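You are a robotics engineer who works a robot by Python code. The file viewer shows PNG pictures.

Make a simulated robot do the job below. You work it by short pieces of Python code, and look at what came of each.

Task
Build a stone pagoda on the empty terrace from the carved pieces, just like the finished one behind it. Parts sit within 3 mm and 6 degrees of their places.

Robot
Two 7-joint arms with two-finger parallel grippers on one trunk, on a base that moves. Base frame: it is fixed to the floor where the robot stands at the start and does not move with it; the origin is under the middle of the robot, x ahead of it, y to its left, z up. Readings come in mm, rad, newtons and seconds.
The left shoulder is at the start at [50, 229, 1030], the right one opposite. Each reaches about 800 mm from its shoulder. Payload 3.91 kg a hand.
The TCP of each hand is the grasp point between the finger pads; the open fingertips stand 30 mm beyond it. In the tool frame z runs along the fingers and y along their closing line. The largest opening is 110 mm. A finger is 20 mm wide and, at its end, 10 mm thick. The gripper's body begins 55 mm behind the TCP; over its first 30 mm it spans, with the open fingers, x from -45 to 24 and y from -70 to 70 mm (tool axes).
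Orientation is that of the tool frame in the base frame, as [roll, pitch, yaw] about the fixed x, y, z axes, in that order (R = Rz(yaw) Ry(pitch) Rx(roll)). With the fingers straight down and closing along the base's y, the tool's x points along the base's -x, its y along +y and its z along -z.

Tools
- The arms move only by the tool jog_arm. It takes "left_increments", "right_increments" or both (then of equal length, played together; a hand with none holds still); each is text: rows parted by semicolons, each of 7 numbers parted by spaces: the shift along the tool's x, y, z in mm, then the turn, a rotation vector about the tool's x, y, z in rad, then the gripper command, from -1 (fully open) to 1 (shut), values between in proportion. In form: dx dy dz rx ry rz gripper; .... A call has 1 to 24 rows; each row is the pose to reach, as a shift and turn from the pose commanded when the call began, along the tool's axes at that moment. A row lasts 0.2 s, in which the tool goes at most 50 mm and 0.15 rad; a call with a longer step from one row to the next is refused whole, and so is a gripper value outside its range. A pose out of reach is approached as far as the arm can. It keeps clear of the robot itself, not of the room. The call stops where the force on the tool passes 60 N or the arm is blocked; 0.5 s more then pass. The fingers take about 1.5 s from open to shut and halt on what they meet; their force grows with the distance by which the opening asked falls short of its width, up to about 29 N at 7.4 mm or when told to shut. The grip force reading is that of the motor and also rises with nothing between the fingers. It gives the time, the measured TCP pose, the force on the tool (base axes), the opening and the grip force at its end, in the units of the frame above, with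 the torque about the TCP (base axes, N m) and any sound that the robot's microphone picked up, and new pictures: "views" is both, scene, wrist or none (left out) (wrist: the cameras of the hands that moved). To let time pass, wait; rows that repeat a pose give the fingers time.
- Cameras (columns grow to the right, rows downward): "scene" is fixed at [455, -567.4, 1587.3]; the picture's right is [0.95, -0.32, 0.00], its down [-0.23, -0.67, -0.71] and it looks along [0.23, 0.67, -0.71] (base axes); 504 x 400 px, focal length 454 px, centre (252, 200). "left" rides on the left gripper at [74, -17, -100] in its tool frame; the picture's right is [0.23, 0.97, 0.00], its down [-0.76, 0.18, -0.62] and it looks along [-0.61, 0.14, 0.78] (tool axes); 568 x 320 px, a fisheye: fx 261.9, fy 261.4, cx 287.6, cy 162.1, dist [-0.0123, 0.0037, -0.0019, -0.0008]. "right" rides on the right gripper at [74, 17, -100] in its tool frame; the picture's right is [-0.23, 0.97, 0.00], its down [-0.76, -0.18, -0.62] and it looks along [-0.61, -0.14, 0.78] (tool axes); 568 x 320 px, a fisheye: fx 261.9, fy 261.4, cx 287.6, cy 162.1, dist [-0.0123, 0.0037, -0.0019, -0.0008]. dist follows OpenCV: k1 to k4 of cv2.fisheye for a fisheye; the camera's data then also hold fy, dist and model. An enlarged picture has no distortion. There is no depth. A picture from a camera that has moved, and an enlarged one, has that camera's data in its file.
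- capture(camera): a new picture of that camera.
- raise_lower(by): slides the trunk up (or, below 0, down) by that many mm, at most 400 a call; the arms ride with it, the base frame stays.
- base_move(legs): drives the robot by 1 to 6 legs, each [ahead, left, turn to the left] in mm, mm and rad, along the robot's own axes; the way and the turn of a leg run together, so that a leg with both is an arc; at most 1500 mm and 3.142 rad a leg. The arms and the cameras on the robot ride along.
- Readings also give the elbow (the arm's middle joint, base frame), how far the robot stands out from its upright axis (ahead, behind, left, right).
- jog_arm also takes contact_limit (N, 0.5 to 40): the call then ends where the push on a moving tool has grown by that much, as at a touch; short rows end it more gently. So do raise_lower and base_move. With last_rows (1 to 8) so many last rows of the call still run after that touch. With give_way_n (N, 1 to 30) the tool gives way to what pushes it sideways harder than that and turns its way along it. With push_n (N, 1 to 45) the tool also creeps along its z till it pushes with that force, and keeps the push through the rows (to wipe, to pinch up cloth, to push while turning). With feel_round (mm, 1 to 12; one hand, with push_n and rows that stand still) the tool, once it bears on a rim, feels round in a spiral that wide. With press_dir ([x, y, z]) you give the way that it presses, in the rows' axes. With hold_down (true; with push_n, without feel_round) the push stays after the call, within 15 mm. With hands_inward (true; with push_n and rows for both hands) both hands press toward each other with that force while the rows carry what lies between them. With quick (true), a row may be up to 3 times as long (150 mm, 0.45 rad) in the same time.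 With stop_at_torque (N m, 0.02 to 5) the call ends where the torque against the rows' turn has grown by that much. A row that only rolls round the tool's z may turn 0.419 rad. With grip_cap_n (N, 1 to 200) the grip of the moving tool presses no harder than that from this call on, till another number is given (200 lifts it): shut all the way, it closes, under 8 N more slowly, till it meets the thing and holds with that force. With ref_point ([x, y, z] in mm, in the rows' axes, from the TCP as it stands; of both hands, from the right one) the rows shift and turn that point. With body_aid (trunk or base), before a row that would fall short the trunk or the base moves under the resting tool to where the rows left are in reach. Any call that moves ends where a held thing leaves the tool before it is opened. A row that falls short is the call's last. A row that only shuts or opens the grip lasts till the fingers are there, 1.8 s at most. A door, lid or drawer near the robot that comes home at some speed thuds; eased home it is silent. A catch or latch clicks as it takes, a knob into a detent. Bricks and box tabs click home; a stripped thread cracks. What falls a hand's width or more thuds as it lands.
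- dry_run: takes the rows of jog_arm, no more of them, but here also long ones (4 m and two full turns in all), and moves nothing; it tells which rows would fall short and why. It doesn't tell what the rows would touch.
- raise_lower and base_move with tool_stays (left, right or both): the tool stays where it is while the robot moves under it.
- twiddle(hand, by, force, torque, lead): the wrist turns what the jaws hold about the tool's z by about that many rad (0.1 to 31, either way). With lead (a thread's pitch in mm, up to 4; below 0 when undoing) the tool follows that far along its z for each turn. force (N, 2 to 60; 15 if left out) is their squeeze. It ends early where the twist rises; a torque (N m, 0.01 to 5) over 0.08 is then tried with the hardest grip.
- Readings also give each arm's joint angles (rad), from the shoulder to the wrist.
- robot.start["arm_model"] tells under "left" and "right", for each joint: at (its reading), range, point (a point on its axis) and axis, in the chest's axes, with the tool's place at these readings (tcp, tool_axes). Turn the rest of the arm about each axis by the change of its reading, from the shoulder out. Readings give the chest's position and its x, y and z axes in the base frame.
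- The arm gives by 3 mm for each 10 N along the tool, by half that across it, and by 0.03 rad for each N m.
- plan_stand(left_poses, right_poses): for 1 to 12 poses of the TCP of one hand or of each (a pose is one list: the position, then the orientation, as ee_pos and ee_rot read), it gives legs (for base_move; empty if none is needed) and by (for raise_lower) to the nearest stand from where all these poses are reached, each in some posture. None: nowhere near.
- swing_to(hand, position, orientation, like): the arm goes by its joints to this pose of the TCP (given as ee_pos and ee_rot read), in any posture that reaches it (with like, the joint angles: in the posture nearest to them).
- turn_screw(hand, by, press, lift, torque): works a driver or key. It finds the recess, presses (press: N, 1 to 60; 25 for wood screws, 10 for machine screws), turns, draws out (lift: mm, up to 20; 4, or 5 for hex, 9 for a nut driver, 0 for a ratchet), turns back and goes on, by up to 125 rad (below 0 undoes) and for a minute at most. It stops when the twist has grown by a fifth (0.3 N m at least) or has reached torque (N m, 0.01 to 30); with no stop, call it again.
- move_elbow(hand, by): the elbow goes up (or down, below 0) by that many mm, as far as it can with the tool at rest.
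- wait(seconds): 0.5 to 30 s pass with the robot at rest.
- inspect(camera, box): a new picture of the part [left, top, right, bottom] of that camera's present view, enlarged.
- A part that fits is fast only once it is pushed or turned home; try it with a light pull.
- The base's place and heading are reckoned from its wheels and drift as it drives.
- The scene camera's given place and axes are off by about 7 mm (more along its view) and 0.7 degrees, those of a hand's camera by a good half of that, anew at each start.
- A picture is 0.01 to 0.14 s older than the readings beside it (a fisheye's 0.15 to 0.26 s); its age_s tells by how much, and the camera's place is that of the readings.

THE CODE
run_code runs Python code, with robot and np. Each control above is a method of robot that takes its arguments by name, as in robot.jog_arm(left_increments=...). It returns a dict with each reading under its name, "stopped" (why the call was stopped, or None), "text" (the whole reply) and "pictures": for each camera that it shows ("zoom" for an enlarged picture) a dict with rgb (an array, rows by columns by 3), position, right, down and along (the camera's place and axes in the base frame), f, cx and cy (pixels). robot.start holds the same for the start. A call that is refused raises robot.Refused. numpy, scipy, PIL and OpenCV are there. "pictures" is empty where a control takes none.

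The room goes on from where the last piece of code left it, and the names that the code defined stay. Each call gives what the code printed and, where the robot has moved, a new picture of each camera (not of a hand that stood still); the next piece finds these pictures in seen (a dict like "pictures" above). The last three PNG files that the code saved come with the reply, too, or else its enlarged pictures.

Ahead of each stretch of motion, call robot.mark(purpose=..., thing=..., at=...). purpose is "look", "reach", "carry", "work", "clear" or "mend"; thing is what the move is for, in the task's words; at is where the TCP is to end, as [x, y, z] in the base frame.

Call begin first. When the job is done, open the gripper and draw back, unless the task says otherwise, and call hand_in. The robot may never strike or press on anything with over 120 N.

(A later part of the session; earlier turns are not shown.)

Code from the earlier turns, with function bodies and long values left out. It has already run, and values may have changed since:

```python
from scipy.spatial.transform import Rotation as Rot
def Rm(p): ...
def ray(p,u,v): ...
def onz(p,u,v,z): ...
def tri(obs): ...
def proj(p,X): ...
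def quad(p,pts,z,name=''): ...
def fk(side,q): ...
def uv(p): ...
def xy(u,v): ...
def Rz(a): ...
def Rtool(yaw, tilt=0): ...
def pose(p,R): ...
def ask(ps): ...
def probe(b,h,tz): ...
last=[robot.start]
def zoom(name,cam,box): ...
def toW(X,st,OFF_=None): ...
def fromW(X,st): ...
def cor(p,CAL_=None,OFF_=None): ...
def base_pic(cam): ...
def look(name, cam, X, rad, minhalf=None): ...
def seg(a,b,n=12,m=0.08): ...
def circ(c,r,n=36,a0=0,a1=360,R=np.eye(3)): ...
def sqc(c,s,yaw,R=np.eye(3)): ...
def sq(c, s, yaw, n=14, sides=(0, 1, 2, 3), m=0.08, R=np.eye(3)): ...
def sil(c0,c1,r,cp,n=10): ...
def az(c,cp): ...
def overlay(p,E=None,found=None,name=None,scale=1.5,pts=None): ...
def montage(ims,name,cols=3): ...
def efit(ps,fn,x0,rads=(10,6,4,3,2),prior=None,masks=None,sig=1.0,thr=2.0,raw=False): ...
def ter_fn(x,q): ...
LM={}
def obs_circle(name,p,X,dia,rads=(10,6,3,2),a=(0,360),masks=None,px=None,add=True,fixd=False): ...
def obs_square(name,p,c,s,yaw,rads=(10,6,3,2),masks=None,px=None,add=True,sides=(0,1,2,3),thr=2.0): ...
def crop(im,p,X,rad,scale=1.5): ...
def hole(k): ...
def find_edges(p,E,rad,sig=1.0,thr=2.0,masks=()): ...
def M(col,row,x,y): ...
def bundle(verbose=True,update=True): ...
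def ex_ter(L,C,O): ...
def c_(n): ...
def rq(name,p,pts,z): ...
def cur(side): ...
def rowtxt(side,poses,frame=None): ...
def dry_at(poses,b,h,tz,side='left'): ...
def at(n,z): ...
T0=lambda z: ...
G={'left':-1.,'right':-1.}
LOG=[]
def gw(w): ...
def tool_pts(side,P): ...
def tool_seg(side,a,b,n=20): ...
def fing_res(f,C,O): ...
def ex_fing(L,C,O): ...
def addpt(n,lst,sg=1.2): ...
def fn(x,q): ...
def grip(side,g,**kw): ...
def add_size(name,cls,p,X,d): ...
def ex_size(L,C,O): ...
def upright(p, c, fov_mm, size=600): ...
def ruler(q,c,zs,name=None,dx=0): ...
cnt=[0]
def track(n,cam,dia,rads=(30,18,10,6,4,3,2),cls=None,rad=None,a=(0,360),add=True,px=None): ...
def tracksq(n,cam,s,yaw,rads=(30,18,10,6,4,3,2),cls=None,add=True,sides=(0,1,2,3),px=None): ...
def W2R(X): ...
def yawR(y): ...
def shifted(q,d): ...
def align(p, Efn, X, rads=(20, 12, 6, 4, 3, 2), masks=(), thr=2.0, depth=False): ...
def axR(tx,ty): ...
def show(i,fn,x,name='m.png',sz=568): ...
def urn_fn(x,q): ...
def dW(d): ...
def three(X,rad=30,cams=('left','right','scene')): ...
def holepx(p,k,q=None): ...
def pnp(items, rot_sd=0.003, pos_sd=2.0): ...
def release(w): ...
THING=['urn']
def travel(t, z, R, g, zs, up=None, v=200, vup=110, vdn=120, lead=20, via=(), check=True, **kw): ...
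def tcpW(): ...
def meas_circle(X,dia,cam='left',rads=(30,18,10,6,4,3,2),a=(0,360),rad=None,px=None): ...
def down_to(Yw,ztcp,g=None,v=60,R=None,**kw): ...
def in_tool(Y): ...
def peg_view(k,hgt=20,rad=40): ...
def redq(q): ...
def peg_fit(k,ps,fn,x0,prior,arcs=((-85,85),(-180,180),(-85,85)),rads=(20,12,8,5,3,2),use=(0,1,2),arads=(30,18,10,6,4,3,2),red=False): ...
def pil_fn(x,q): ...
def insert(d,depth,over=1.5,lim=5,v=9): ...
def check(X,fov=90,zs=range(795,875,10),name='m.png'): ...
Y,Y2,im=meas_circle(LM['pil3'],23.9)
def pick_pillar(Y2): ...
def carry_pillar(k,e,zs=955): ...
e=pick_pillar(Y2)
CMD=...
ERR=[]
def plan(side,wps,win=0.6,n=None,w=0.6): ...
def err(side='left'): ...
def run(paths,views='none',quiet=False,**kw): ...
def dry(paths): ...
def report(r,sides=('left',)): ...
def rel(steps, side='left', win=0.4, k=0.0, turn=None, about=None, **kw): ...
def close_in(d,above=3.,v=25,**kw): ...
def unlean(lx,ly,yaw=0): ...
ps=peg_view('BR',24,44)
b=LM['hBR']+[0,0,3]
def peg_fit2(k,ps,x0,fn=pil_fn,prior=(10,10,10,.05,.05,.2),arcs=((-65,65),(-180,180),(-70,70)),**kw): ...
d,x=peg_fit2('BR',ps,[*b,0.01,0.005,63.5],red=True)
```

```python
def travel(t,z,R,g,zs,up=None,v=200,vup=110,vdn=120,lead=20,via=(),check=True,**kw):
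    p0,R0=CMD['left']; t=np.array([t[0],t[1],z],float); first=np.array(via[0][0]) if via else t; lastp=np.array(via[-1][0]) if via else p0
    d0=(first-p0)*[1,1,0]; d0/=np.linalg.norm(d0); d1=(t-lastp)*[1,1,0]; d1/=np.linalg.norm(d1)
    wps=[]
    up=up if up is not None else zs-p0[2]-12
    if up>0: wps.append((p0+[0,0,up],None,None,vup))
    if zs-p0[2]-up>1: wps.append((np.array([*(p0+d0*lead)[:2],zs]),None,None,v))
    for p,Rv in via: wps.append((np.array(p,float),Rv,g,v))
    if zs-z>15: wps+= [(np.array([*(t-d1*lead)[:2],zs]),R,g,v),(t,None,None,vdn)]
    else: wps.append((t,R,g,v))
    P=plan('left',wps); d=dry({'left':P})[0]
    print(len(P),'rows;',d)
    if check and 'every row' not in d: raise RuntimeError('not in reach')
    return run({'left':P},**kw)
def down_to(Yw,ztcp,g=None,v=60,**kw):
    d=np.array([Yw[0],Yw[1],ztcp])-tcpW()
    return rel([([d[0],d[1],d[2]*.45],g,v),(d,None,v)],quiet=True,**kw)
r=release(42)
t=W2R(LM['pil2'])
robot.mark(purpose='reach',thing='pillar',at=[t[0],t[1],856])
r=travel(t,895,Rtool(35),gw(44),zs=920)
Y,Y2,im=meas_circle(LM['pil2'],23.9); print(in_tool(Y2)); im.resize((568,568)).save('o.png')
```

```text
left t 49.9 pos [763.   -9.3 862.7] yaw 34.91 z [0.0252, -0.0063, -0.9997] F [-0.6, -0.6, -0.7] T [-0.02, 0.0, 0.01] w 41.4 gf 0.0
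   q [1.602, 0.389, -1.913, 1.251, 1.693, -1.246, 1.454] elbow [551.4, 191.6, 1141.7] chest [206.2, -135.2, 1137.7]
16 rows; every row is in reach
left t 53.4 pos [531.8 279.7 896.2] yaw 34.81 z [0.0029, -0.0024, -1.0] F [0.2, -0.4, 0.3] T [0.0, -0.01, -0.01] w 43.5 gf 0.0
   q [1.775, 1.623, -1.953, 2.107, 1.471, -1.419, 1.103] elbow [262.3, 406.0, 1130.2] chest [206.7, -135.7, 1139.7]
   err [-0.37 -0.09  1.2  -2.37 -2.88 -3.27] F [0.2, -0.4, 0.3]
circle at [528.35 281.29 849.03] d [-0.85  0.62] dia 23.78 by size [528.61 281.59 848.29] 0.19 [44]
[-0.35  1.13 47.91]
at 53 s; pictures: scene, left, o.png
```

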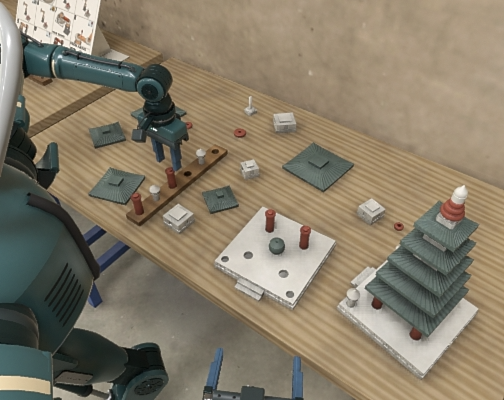

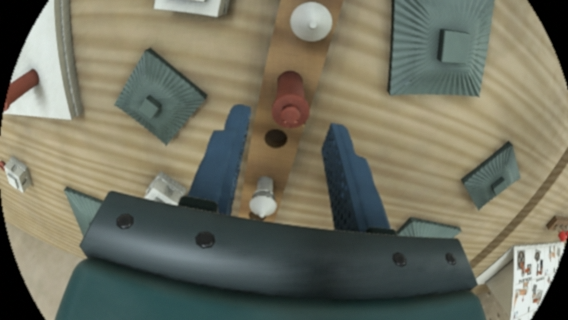

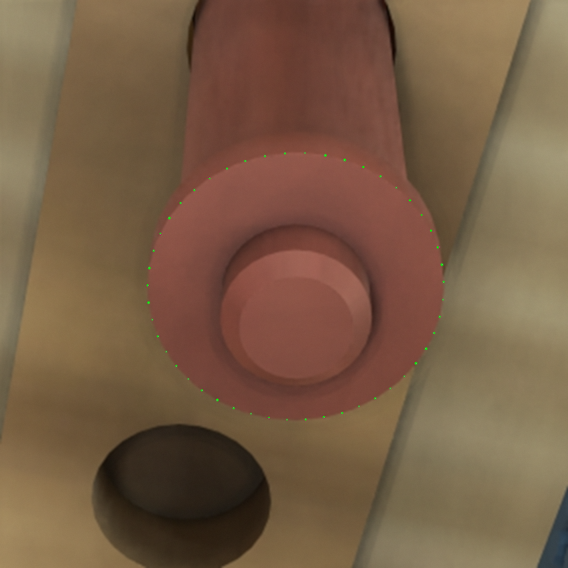

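```python
e=pick_pillar(Y2)
r=carry_pillar('FR',e,zs=945)
ps=peg_view('FR',28,46)
b=tool_pts('left',[e[0],0,e[2]+64])
d,x=peg_fit('FR',ps,pil_fn,[*b,0,0,63.5],[10,10,10,.05,.05,.2],arcs=((-75,75),(-180,180),(-80,80)),red=True,rads=(30,20,12,8,5,3,2))
```

```text
err [ 1.14  0.6   2.21 -2.37 -2.88 -3.27] F [0.7, 0.6, 0.5]
   moved [  1.3   1.7 -40.4] asked [ -0.22   1.01 -41.41]
circle at [528.67 279.63 848.29] d [ 0.06 -1.96] dia 23.67 by size [529.15 280.16 847.3 ] 0.2 [41]
in tool [ 2.02 -1.15  8.5 ]
left t 55.7 pos [533.2 281.4 855.8] yaw 34.81 z [0.0029, -0.0024, -1.0] F [0.9, 0.2, 0.6] T [0.0, 0.05, -0.03] w 22.7 gf 28.9
   q [1.686, 1.59, -2.012, 2.07, 1.408, -1.283, 1.115] elbow [272.6, 403.4, 1134.7] chest [206.8, -135.7, 1139.7]
20 rows; every row is in reach
left t 60.0 pos [695.3 -59.2 883.6] yaw 34.87 z [-0.0012, -0.0001, -1.0] F [0.2, 0.4, -0.4] T [-0.02, -0.01, -0.03] w 22.7 gf 29.0
   q [1.662, 0.382, -1.899, 1.524, 1.674, -1.285, 1.723] elbow [552.4, 191.2, 1157.1] chest [205.3, -134.8, 1136.4]
   err [-1.2   0.76 -0.3  -0.09  1.16 -2.27] F [0.2, 0.4, -0.4]
  align left [-0.79  1.87  0.37] med 0.09 48 / 48
  align right [ 0.26 -0.27 -0.59] med 0.26 44 / 48
  align scene [0.09 0.09 0.08] med 0.07 48 / 48
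foot-hole [-0.63  2.42 11.62] lean deg [0.66 1.31] [62.32] 0.27 [76, 48, 26]
at 60 s; pictures: scene, left, m.png
```

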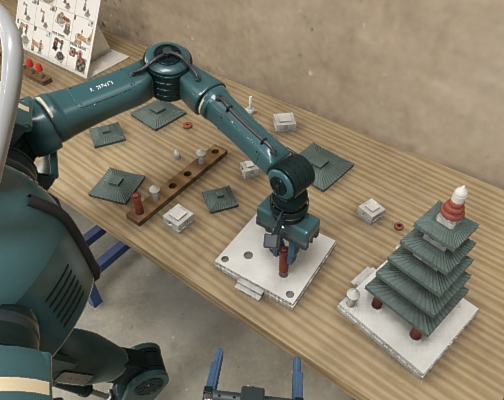

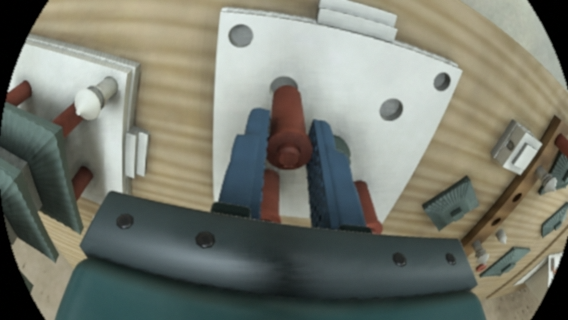

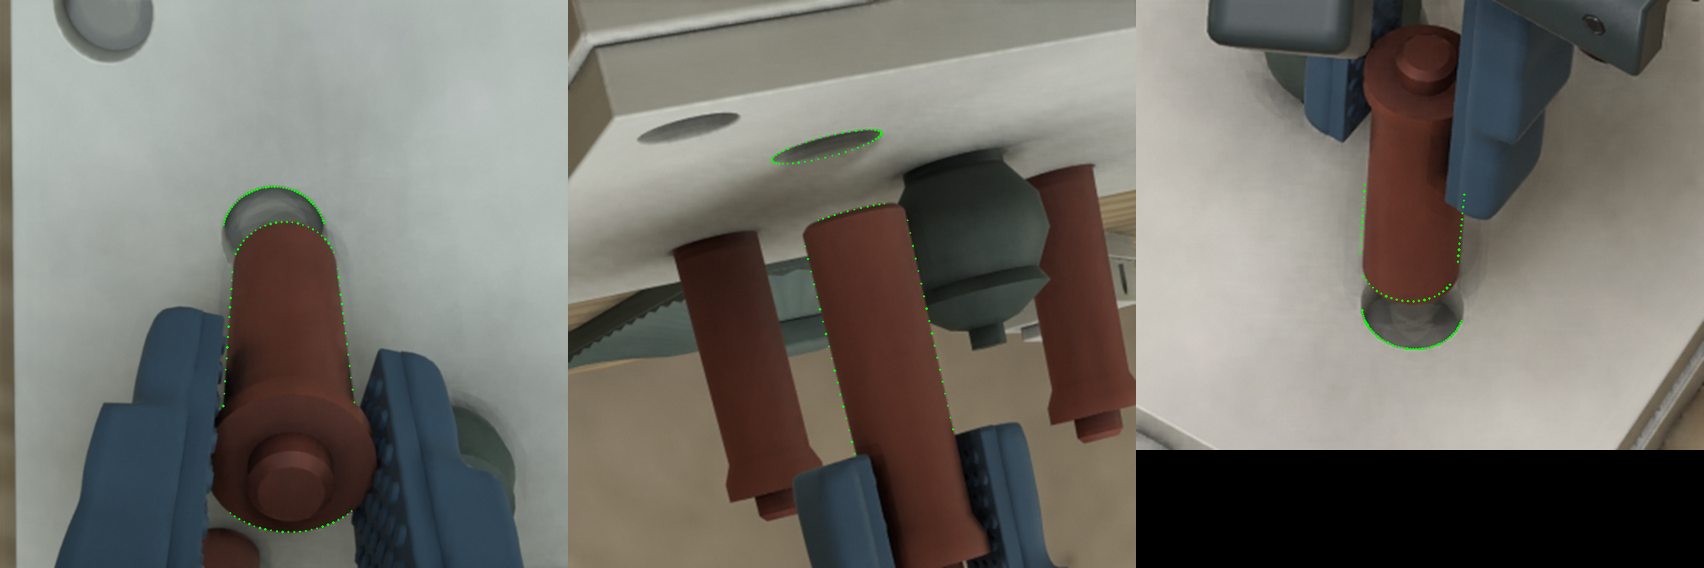

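```python
r=close_in(d,above=3.0)
ps=peg_view('FR',24,44)
d,x=peg_fit2('FR',ps,[*(LM['hFR']+[0,0,3.5]),x[3],x[4],62.5],red=True)
```

```text
err [-0.92 -0.02  2.01  0.24 -1.05 -4.27] F [0.0, 0.0, -0.8]
   moved [ 0.9 -3.2 -6.3] asked [ 0.62 -2.42 -8.62]
  align left [-0.03  2.4   0.83] med 0.09 48 / 48
  align right [ 0.21 -0.25 -0.67] med 0.23 45 / 48
  align scene [0.03 0.07 0.06] med 0.09 48 / 48
foot-hole [ 0.92 -0.33  4.4 ] lean deg [-0.39 -0.09] [64.6] 0.27 [76, 47, 35]
at 61 s; pictures: scene, left, m.png
```

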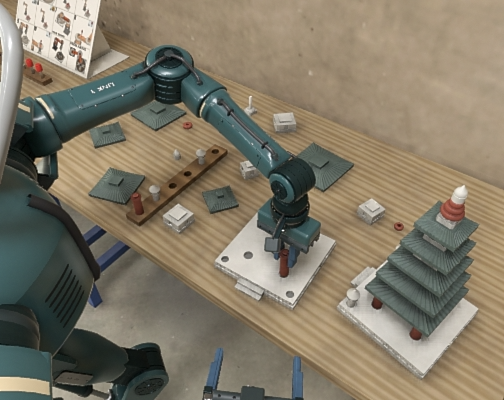

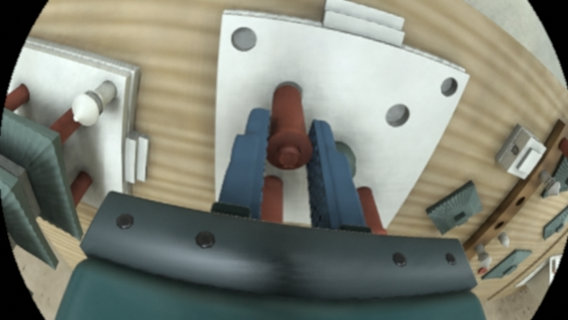

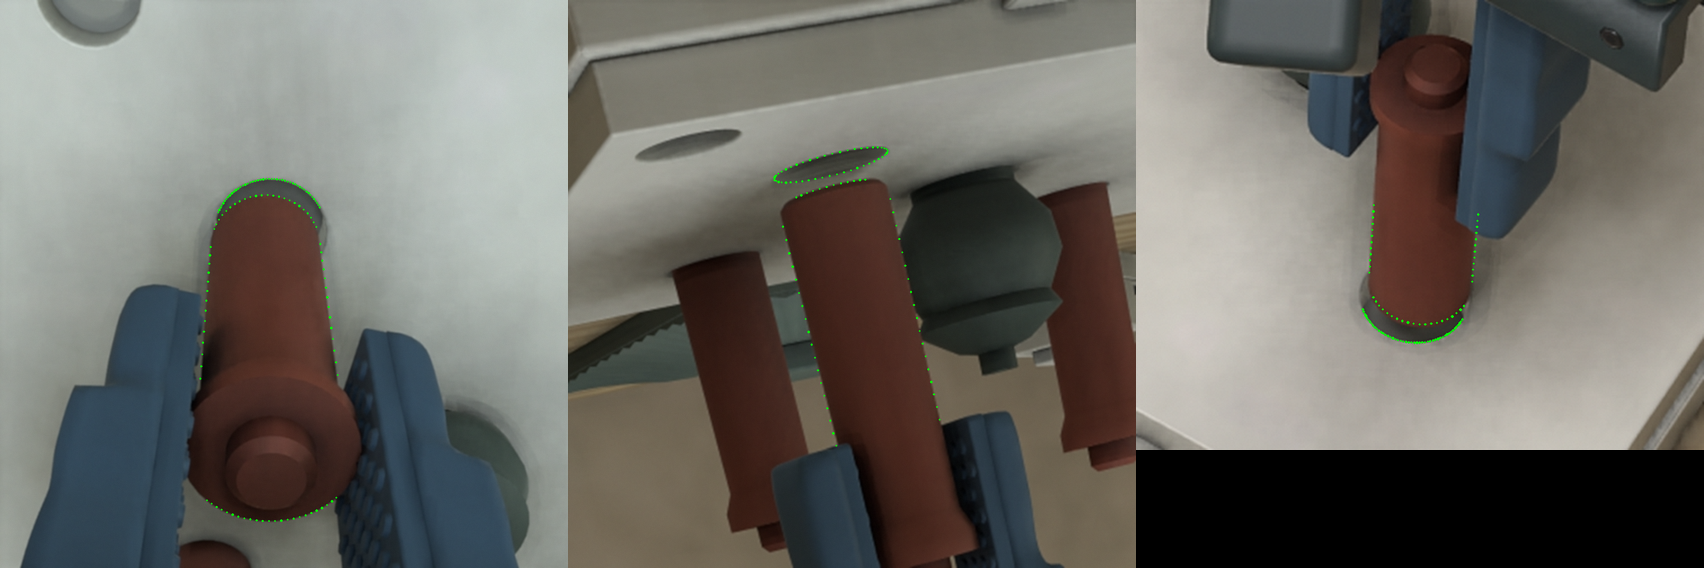

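```python
r=insert(d*[.9,.9,1],10)
check(LM['hFR']+[0,0,30])
```

```text
left t 64.0 pos [694.3 -62.1 863.4] yaw 34.76 z [0.0011, 0.0002, -1.0] F [0.9, -0.3, 0.3] T [-0.01, 0.0, -0.03] w 22.7 gf 28.9
   q [1.62, 0.368, -1.909, 1.503, 1.642, -1.257, 1.726] elbow [554.2, 188.1, 1145.4] chest [205.2, -134.8, 1136.3]
STOPPED stopped in row 11 (left hand): the force on the tool changed by as much as was asked; the commanded pose now lies on the row's line, as far along as the tool got
    ["stopped in row 11 (left hand): the force on the tool changed by as much as was asked; the commanded pose now lies on the row's line, as far along as the tool got"]
   err [ 0.    0.    0.    0.24 -1.05 -4.27] F [0.9, -0.3, 0.3]
   moved [ -1.9   0.3 -13.9] asked [ -0.83   0.3  -15.9 ]
at 64 s; pictures: scene, left, m.png
```

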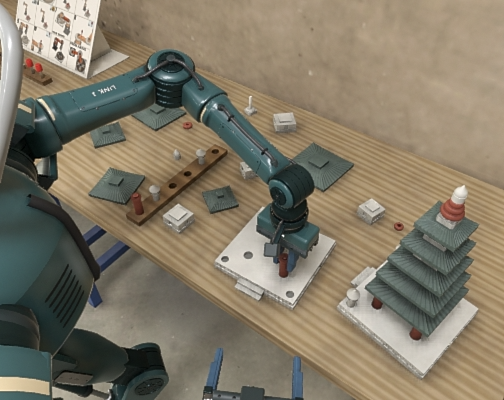

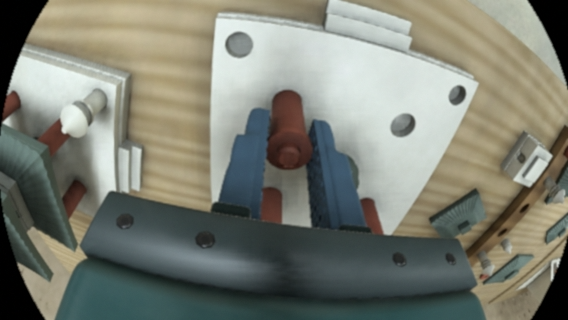

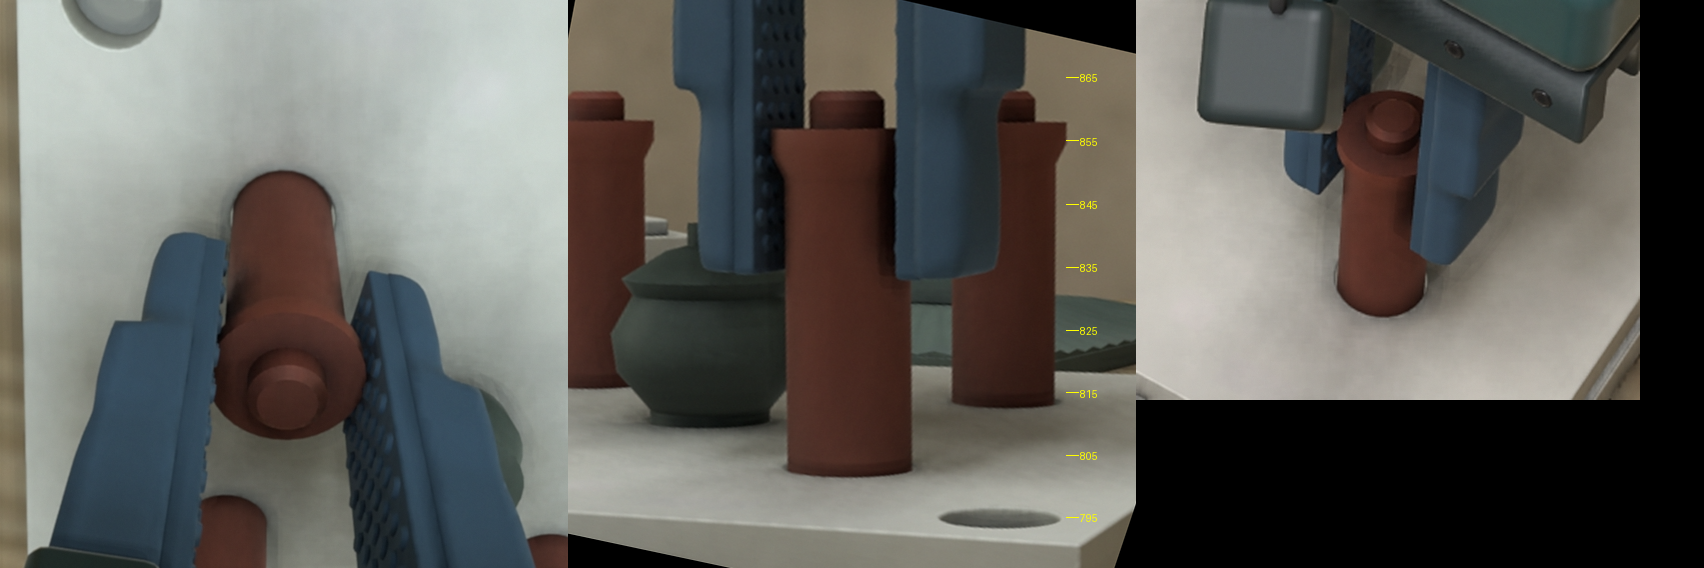

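```python
r=release(42)
t=W2R(LM['pil1'])
robot.mark(purpose='reach',thing='pillar',at=[t[0],t[1],856])
r=travel(t,893,Rtool(35),gw(44),zs=922,lead=8)
Y,Y2,im=meas_circle(LM['pil1'],23.85); print(in_tool(Y2)); im.resize((568,568)).save('o.png')
```

```text
left t 64.5 pos [694.3 -62.1 863.3] yaw 34.76 z [0.0011, 0.0002, -1.0] F [-0.1, -0.2, 0.0] T [0.01, 0.02, -0.01] w 41.9 gf 0.1
   q [1.62, 0.368, -1.909, 1.503, 1.642, -1.257, 1.726] elbow [554.2, 188.1, 1145.4] chest [205.3, -134.8, 1136.3]
16 rows; every row is in reach
left t 68.0 pos [440.7 217.4 892.4] yaw 34.76 z [0.0011, 0.0002, -1.0] F [-0.3, 0.1, 0.8] T [0.02, 0.0, 0.01] w 43.5 gf 0.0
   q [1.798, 1.813, -2.025, 2.508, 1.349, -1.478, 1.328] elbow [202.6, 398.0, 1115.5] chest [206.0, -135.1, 1136.0]
   err [ 0.49  1.18 -0.6   0.24 -1.05 -4.27] F [-0.3, 0.1, 0.8]
circle at [434.74 215.55 849.05] d [-2.76 -1.17] dia 23.32 by size [435.83 216.84 845.85] 0.11 [40]
[ 2.43  0.39 46.54]
at 68 s; pictures: scene, left, o.png
```

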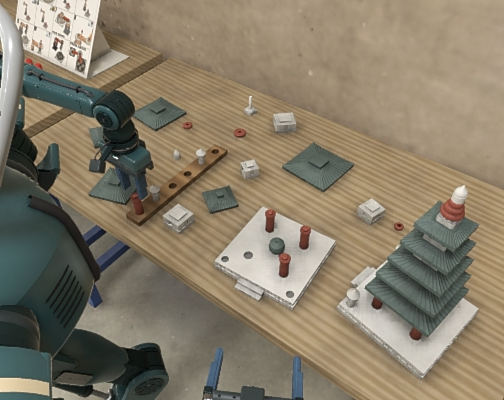

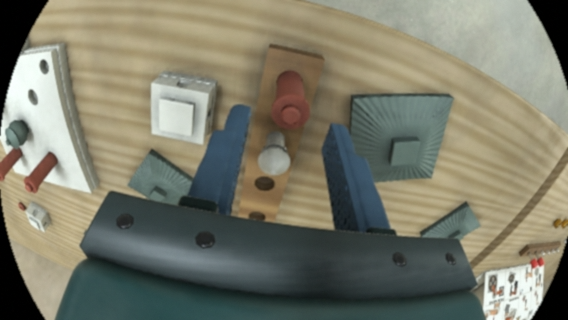

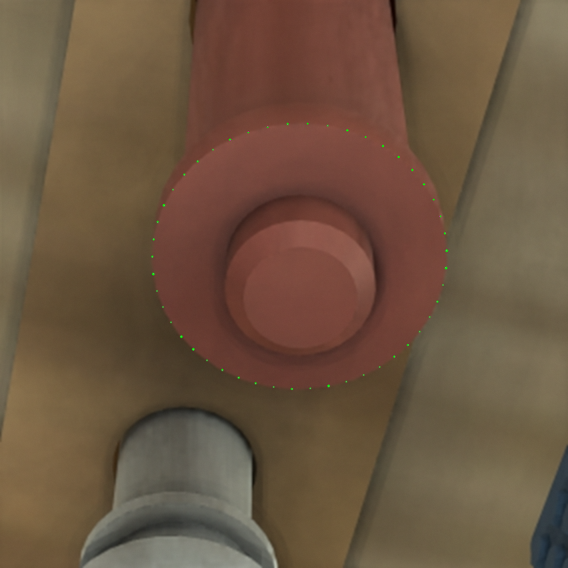

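```python
def meas_square(X,s,yaw,cam='left',rads=(30,18,10,6,4,3,2),sides=(0,1,2,3),rad=None,px=None,thr=2.0,p=None):
    cnt[0]+=1; p=p or look('M%d'%cnt[0],cam,X,rad or s*0.85); x,i=obs_square('-',p,X,s,yaw,rads=rads,add=False,sides=sides,px=px,thr=thr)
    o=cor(p)['position']; Y=np.array([x[0],x[1],X[2]]); Y2=o+(Y-o)*s/x[2]
    print('square at',Y,'d',Y[:2]-np.array(X[:2]),'size %.2f yaw %.2f'%(x[2],x[3]),'by size',Y2,i['med'],i['n']); return Y,Y2,x[3],i['ims'][0]
a=meas_square(LM['st1'],50.67,32.4)
Ec=np.mean([LM['E%d'%k] for k in range(4)],0); print(Ec,[np.linalg.norm(LM['E%d'%k]-LM['E%d'%((k+1)%4)]).round(2) for k in range(4)])
p=look('L_Eclose','left',Ec,70)
montage([a[3].resize((700,700)),overlay(cor(p),pts=[LM['E%d'%k] for k in range(4)],scale=1.5)],'m.png')
```

```text
square at [516.62 168.7  808.73] d [-4.18 -0.05] size 49.60 yaw 32.25 by size [519.4  168.91 804.84] 0.08 [64]
[397.88 338.55 790.56] [np.float64(103.45), np.float64(104.21), np.float64(103.44), np.float64(104.28)]
at 68 s; pictures: m.png
```

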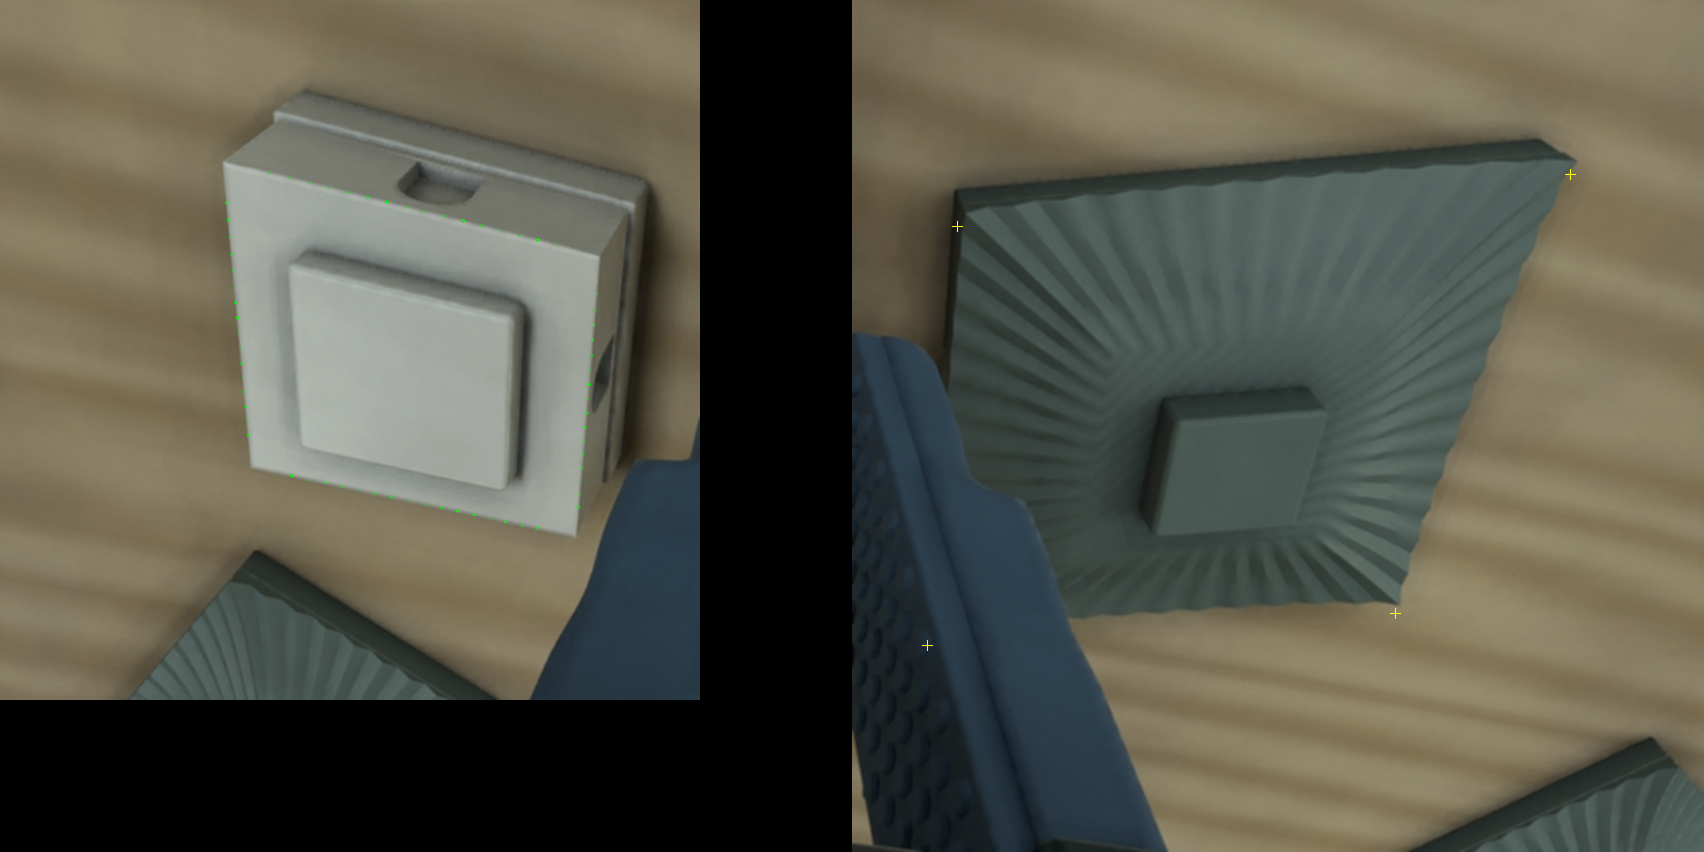

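```python
e=pick_pillar(Y2)
t=W2R(LM['hFL']); t[:2]-=(Rtool(35)@[e[0],0,0])[:2]; t[:2]+=[0.8,-1.5]
robot.mark(purpose='carry',thing='pillar',at=[t[0],t[1],862])
p0=CMD['left'][0]; zt=802.4+64+e[2]+7
P=plan('left',[(p0+[0,0,32],None,None,70),(p0+[35,-20,72],None,None,150),([t[0]-10,t[1]+10,925],None,None,200),([t[0],t[1],zt],None,None,90)])
dd=dry({'left':P})[0]; print(dd); assert 'every row' in dd
r=run({'left':P})
ps=peg_view('FL',28,46)
b=tool_pts('left',[e[0],0,e[2]+64])
d,x=peg_fit('FL',ps,pil_fn,[*b,0,0,63.5],[10,10,10,.05,.05,.2],arcs=((-75,75),(-180,180),(-80,80)),red=True,rads=(30,20,12,8,5,3,2))
```

```text
err [ 1.36  2.13 -0.25  0.24 -1.05 -4.27] F [0.0, 1.0, -0.4]
   moved [ -1.3  -0.1 -39.7] asked [ -2.17  -1.05 -40.05]
circle at [439.03 218.85 845.85] d [3.21 2.  ] dia 23.45 by size [440.04 219.98 843.82] 0.45 [12]
in tool [-3.98 -0.13  8.89]
left t 70.4 pos [439.2 217.2 852.8] yaw 34.76 z [0.0011, 0.0002, -1.0] F [1.0, 0.5, 0.2] T [0.01, 0.03, -0.01] w 22.4 gf 28.6
   q [1.707, 1.772, -2.121, 2.47, 1.22, -1.339, 1.358] elbow [213.7, 399.2, 1119.2] chest [206.0, -135.2, 1136.0]
every row is in reach
left t 74.0 pos [638.1   3.9 880.1] yaw 34.76 z [0.0011, 0.0002, -1.0] F [0.1, 0.4, -0.1] T [0.01, 0.01, 0.0] w 22.4 gf 28.8
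   q [1.655, 0.654, -1.888, 1.854, 1.56, -1.299, 1.801] elbow [514.7, 268.0, 1150.4] chest [206.5, -133.9, 1136.9]
   err [-0.36 -0.48 -2.19  0.24 -1.05 -4.27] F [0.1, 0.4, -0.1]
  align left [0.6  0.54 0.37] med 0.08 48 / 48
  align right [ 0.36 -0.22 -0.56] med 0.43 48 / 48
  align scene [0.06 0.13 0.11] med 0.06 48 / 48
foot-hole [-1.15 -2.34  9.9 ] lean deg [-0.17 -0.18] [63.46] 0.48 [76, 47, 39]
at 74 s; pictures: scene, left, m.png
```

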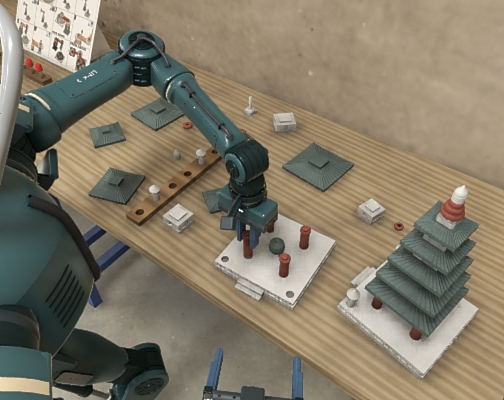

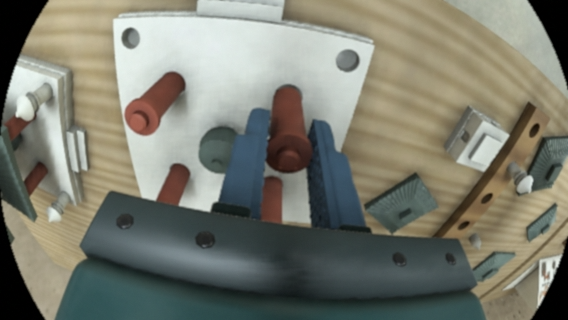

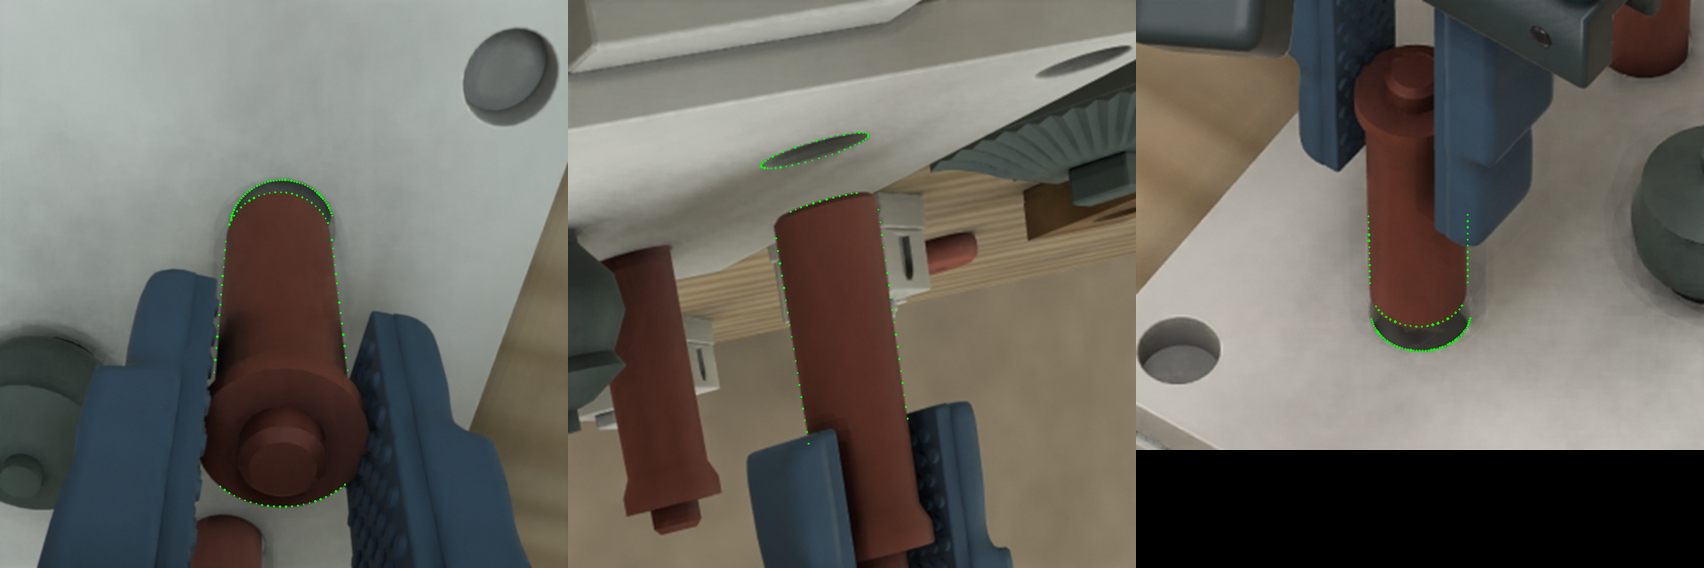

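```python
r=close_in(d,above=3.0)
ps=peg_view('FL',24,44)
d,x=peg_fit2('FL',ps,[*(LM['hFL']+[0,0,3.5]),x[3],x[4],63.5],red=True)
```

```text
err [ 1.08  0.49 -1.29  0.24 -1.05 -4.27] F [-0.6, 0.0, -0.6]
   moved [ 2.6  3.3 -6. ] asked [ 1.16  2.33 -6.9 ]
  align left [-0.4   0.51  0.06] med 0.08 48 / 48
  align right [ 0.25 -0.18 -0.55] med 0.15 48 / 48
  align scene [0.05 0.15 0.12] med 0.09 48 / 48
foot-hole [-0.15 -0.67  4.03] lean deg [0.77 1.23] [61.92] 0.33 [76, 47, 32]
at 75 s; pictures: scene, left, m.png
```

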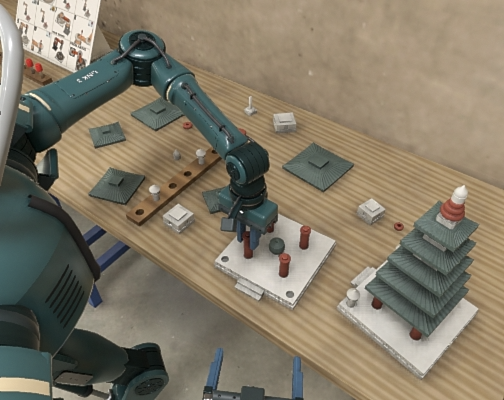

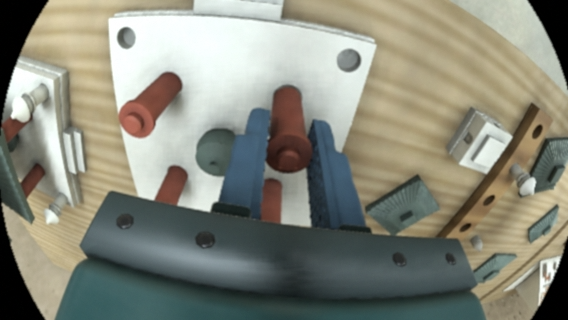

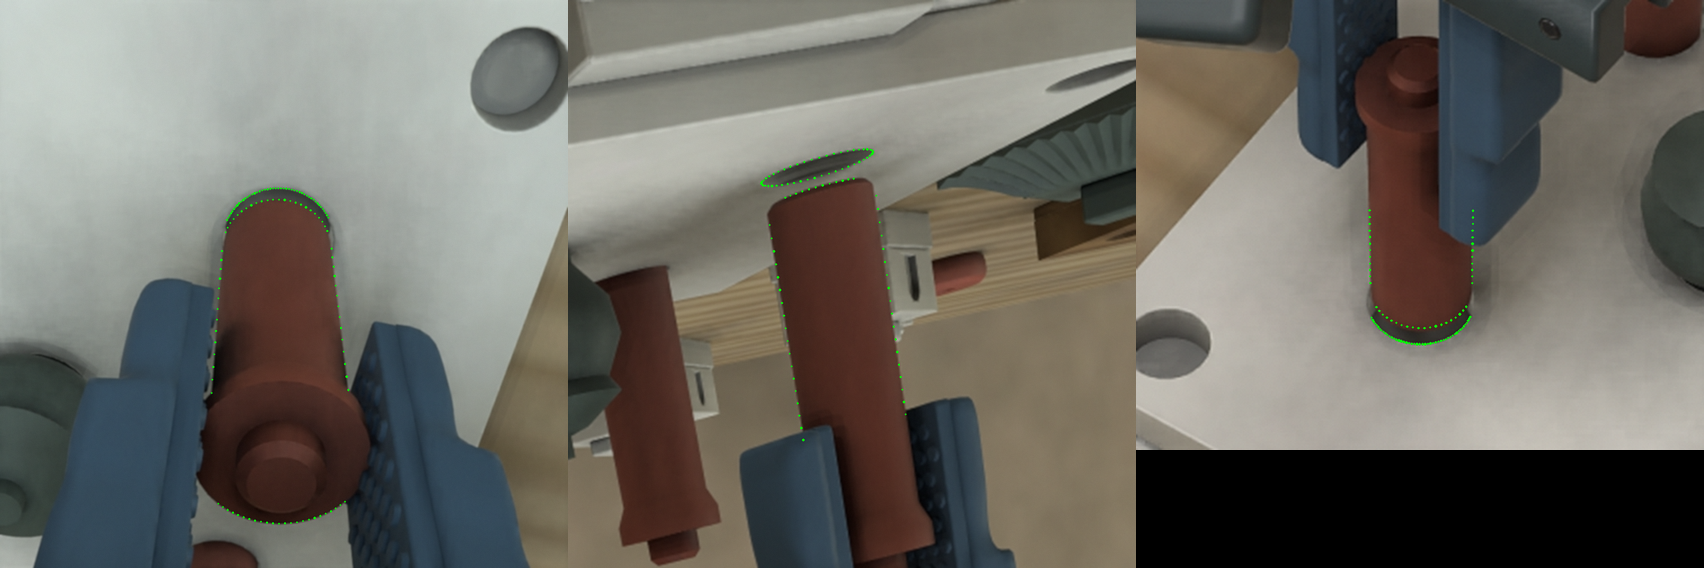

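```python
r=insert(d*[.9,.9,1],10)
check(LM['hFL']+[0,0,30])
c1=np.array([*LM['lan1'][:2],820]); p=look('R_lan1','right',c1,35); q=upright(p,c1,70,700); ruler(q,c1,range(790,850,5),'r.png',dx=200)
```

```text
left t 77.8 pos [641.8   7.9 861.7] yaw 34.76 z [0.0011, 0.0002, -1.0] F [-0.7, -0.8, 0.7] T [-0.02, -0.01, 0.0] w 22.4 gf 28.7
   q [1.632, 0.648, -1.922, 1.833, 1.536, -1.257, 1.794] elbow [516.4, 266.0, 1144.0] chest [206.4, -133.9, 1136.8]
STOPPED stopped in row 11 (left hand): the force on the tool changed by as much as was asked; the commanded pose now lies on the row's line, as far along as the tool got
    ["stopped in row 11 (left hand): the force on the tool changed by as much as was asked; the commanded pose now lies on the row's line, as far along as the tool got"]
   err [ 0.    0.    0.    0.24 -1.05 -4.27] F [-0.7, -0.8, 0.7]
   moved [  1.1   0.7 -12.4] asked [  0.13   0.6  -15.53]
at 78 s; pictures: scene, left, m.png, r.png
```

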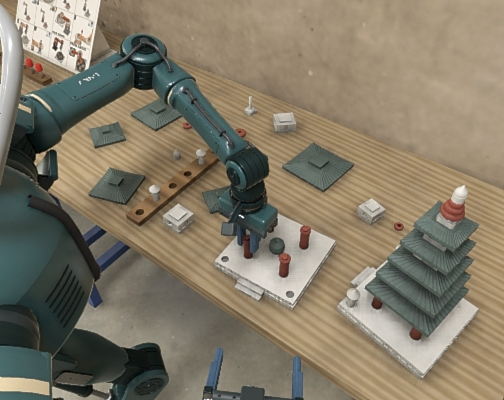

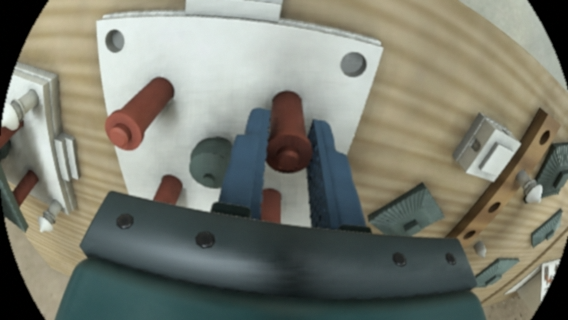

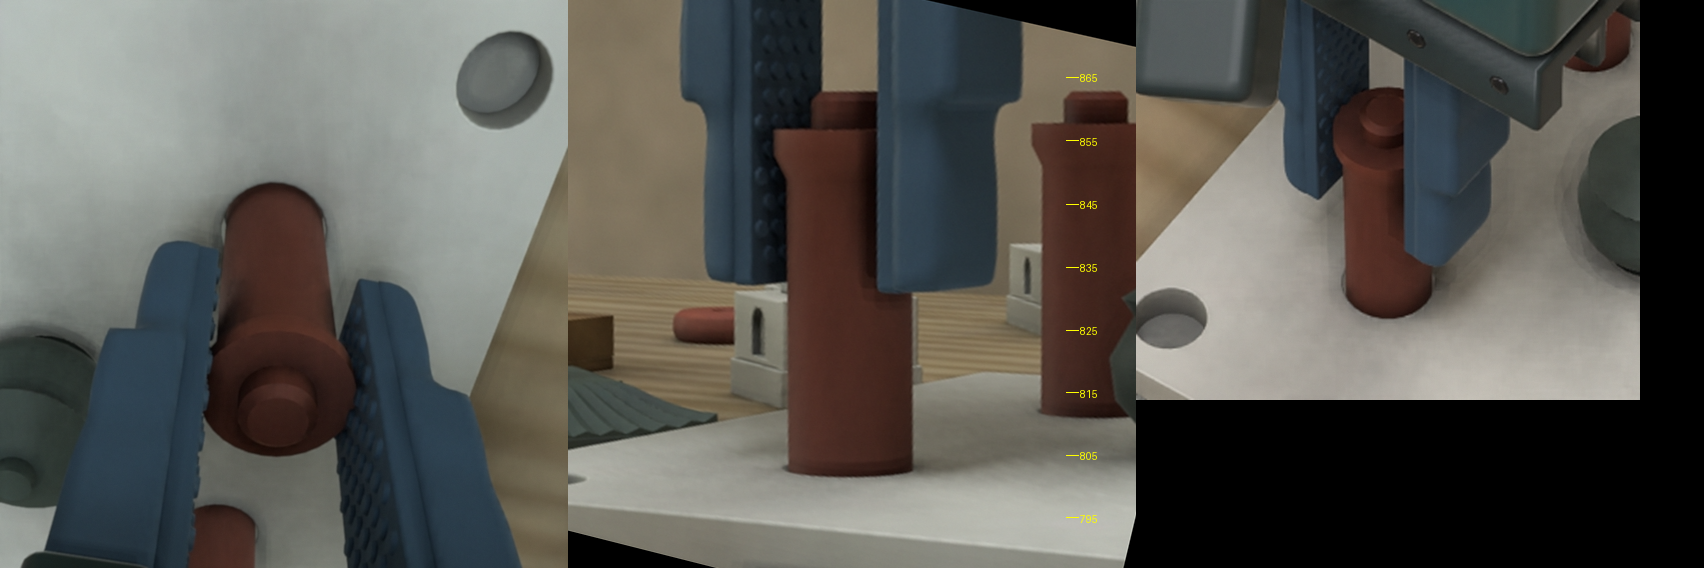

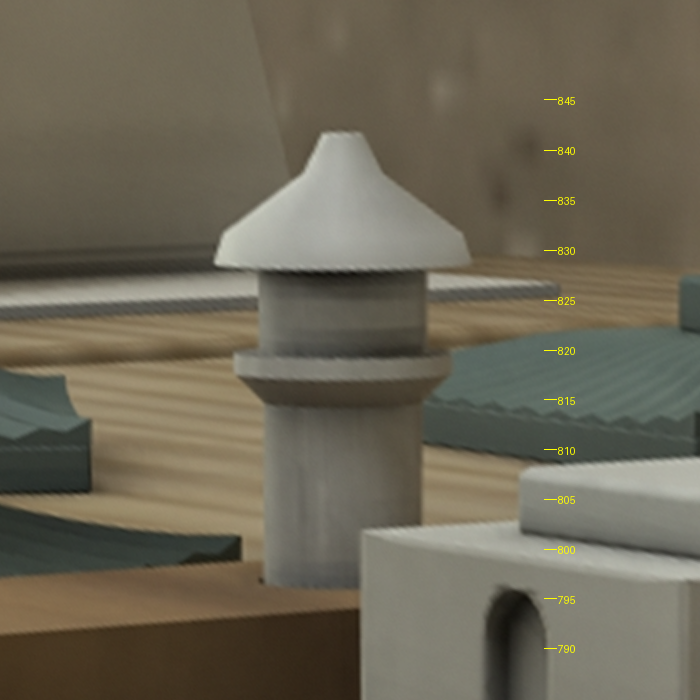

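```python
r=release(42)
LM['lan1'][2]=828; LM['lan2'][2]=828; THING[0]='lantern'
t=W2R(LM['lan2'])
robot.mark(purpose='reach',thing='lantern',at=[t[0],t[1],841])
r=travel(t,882,Rtool(35),gw(46),zs=920,lead=10)
Y,Y2,im=meas_circle(LM['lan2'],25.9); print(in_tool(Y2)); im.resize((568,568)).save('o.png')
```

```text
left t 78.5 pos [641.7   8.  861.6] yaw 34.76 z [0.0011, 0.0002, -1.0] F [-0.7, -0.6, 0.0] T [0.05, 0.01, -0.01] w 41.6 gf 0.1
   q [1.632, 0.648, -1.922, 1.833, 1.536, -1.257, 1.794] elbow [516.4, 266.0, 1144.0] chest [206.5, -133.9, 1136.8]
16 rows; every row is in reach
left t 82.2 pos [623.9 342.7 881.9] yaw 35.16 z [0.0001, 0.0033, -1.0] F [-0.5, -0.3, -0.6] T [-0.04, -0.03, -0.03] w 45.5 gf 0.1
   q [1.658, 1.379, -1.883, 1.623, 1.574, -1.342, 0.857] elbow [335.3, 392.3, 1142.5] chest [206.0, -135.8, 1138.6]
   err [-0.2  -0.53 -0.1   3.27 -0.15  2.73] F [-0.5, -0.3, -0.6]
circle at [620.53 344.76 828.  ] d [-0.33  0.27] dia 26.04 by size [620.26 344.44 828.83] 0.18 [36]
[ 0.17  0.5  53.07]
at 82 s; pictures: scene, left, o.png
```

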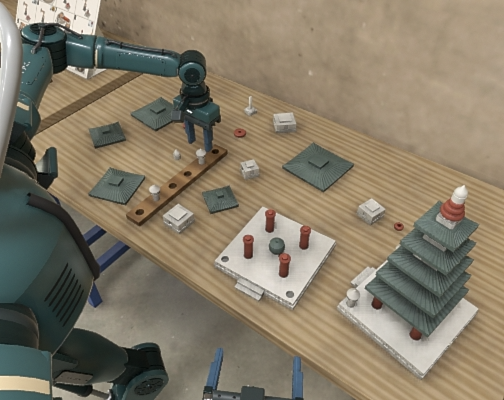

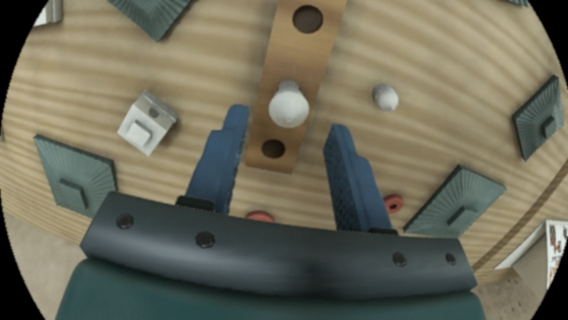

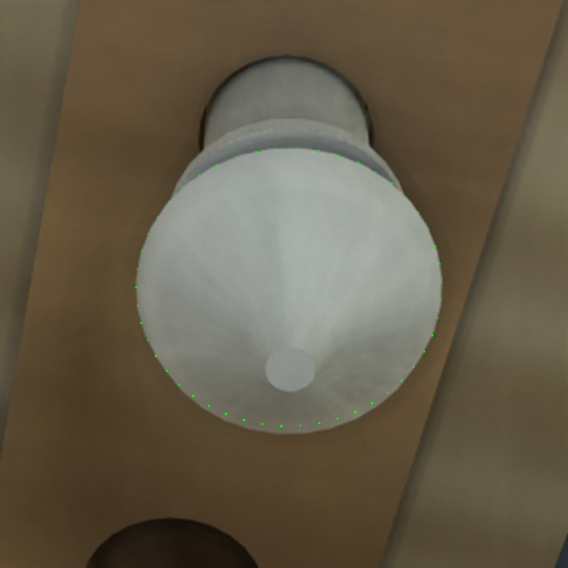

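```python
r=down_to(Y2,Y2[2]+12.5,g=gw(42))
Y,Y2,im=meas_circle(Y2,25.9,a=(-105,105)); e=in_tool(Y2); print('in tool',e); im.resize((568,568)).save('o.png')
```

```text
err [ 0.31  0.19 -0.43  3.27 -0.15  2.73] F [-0.1, -0.2, -0.8]
   moved [  0.1   1.2 -40.9] asked [ -0.41   0.48 -40.57]
circle at [620.09 344.21 828.83] d [-0.17 -0.23] dia 25.24 by size [621.41 345.7  825.97] 0.14 [48]
in tool [-0.8   0.03 15.04]
at 84 s; pictures: scene, left, o.png
```

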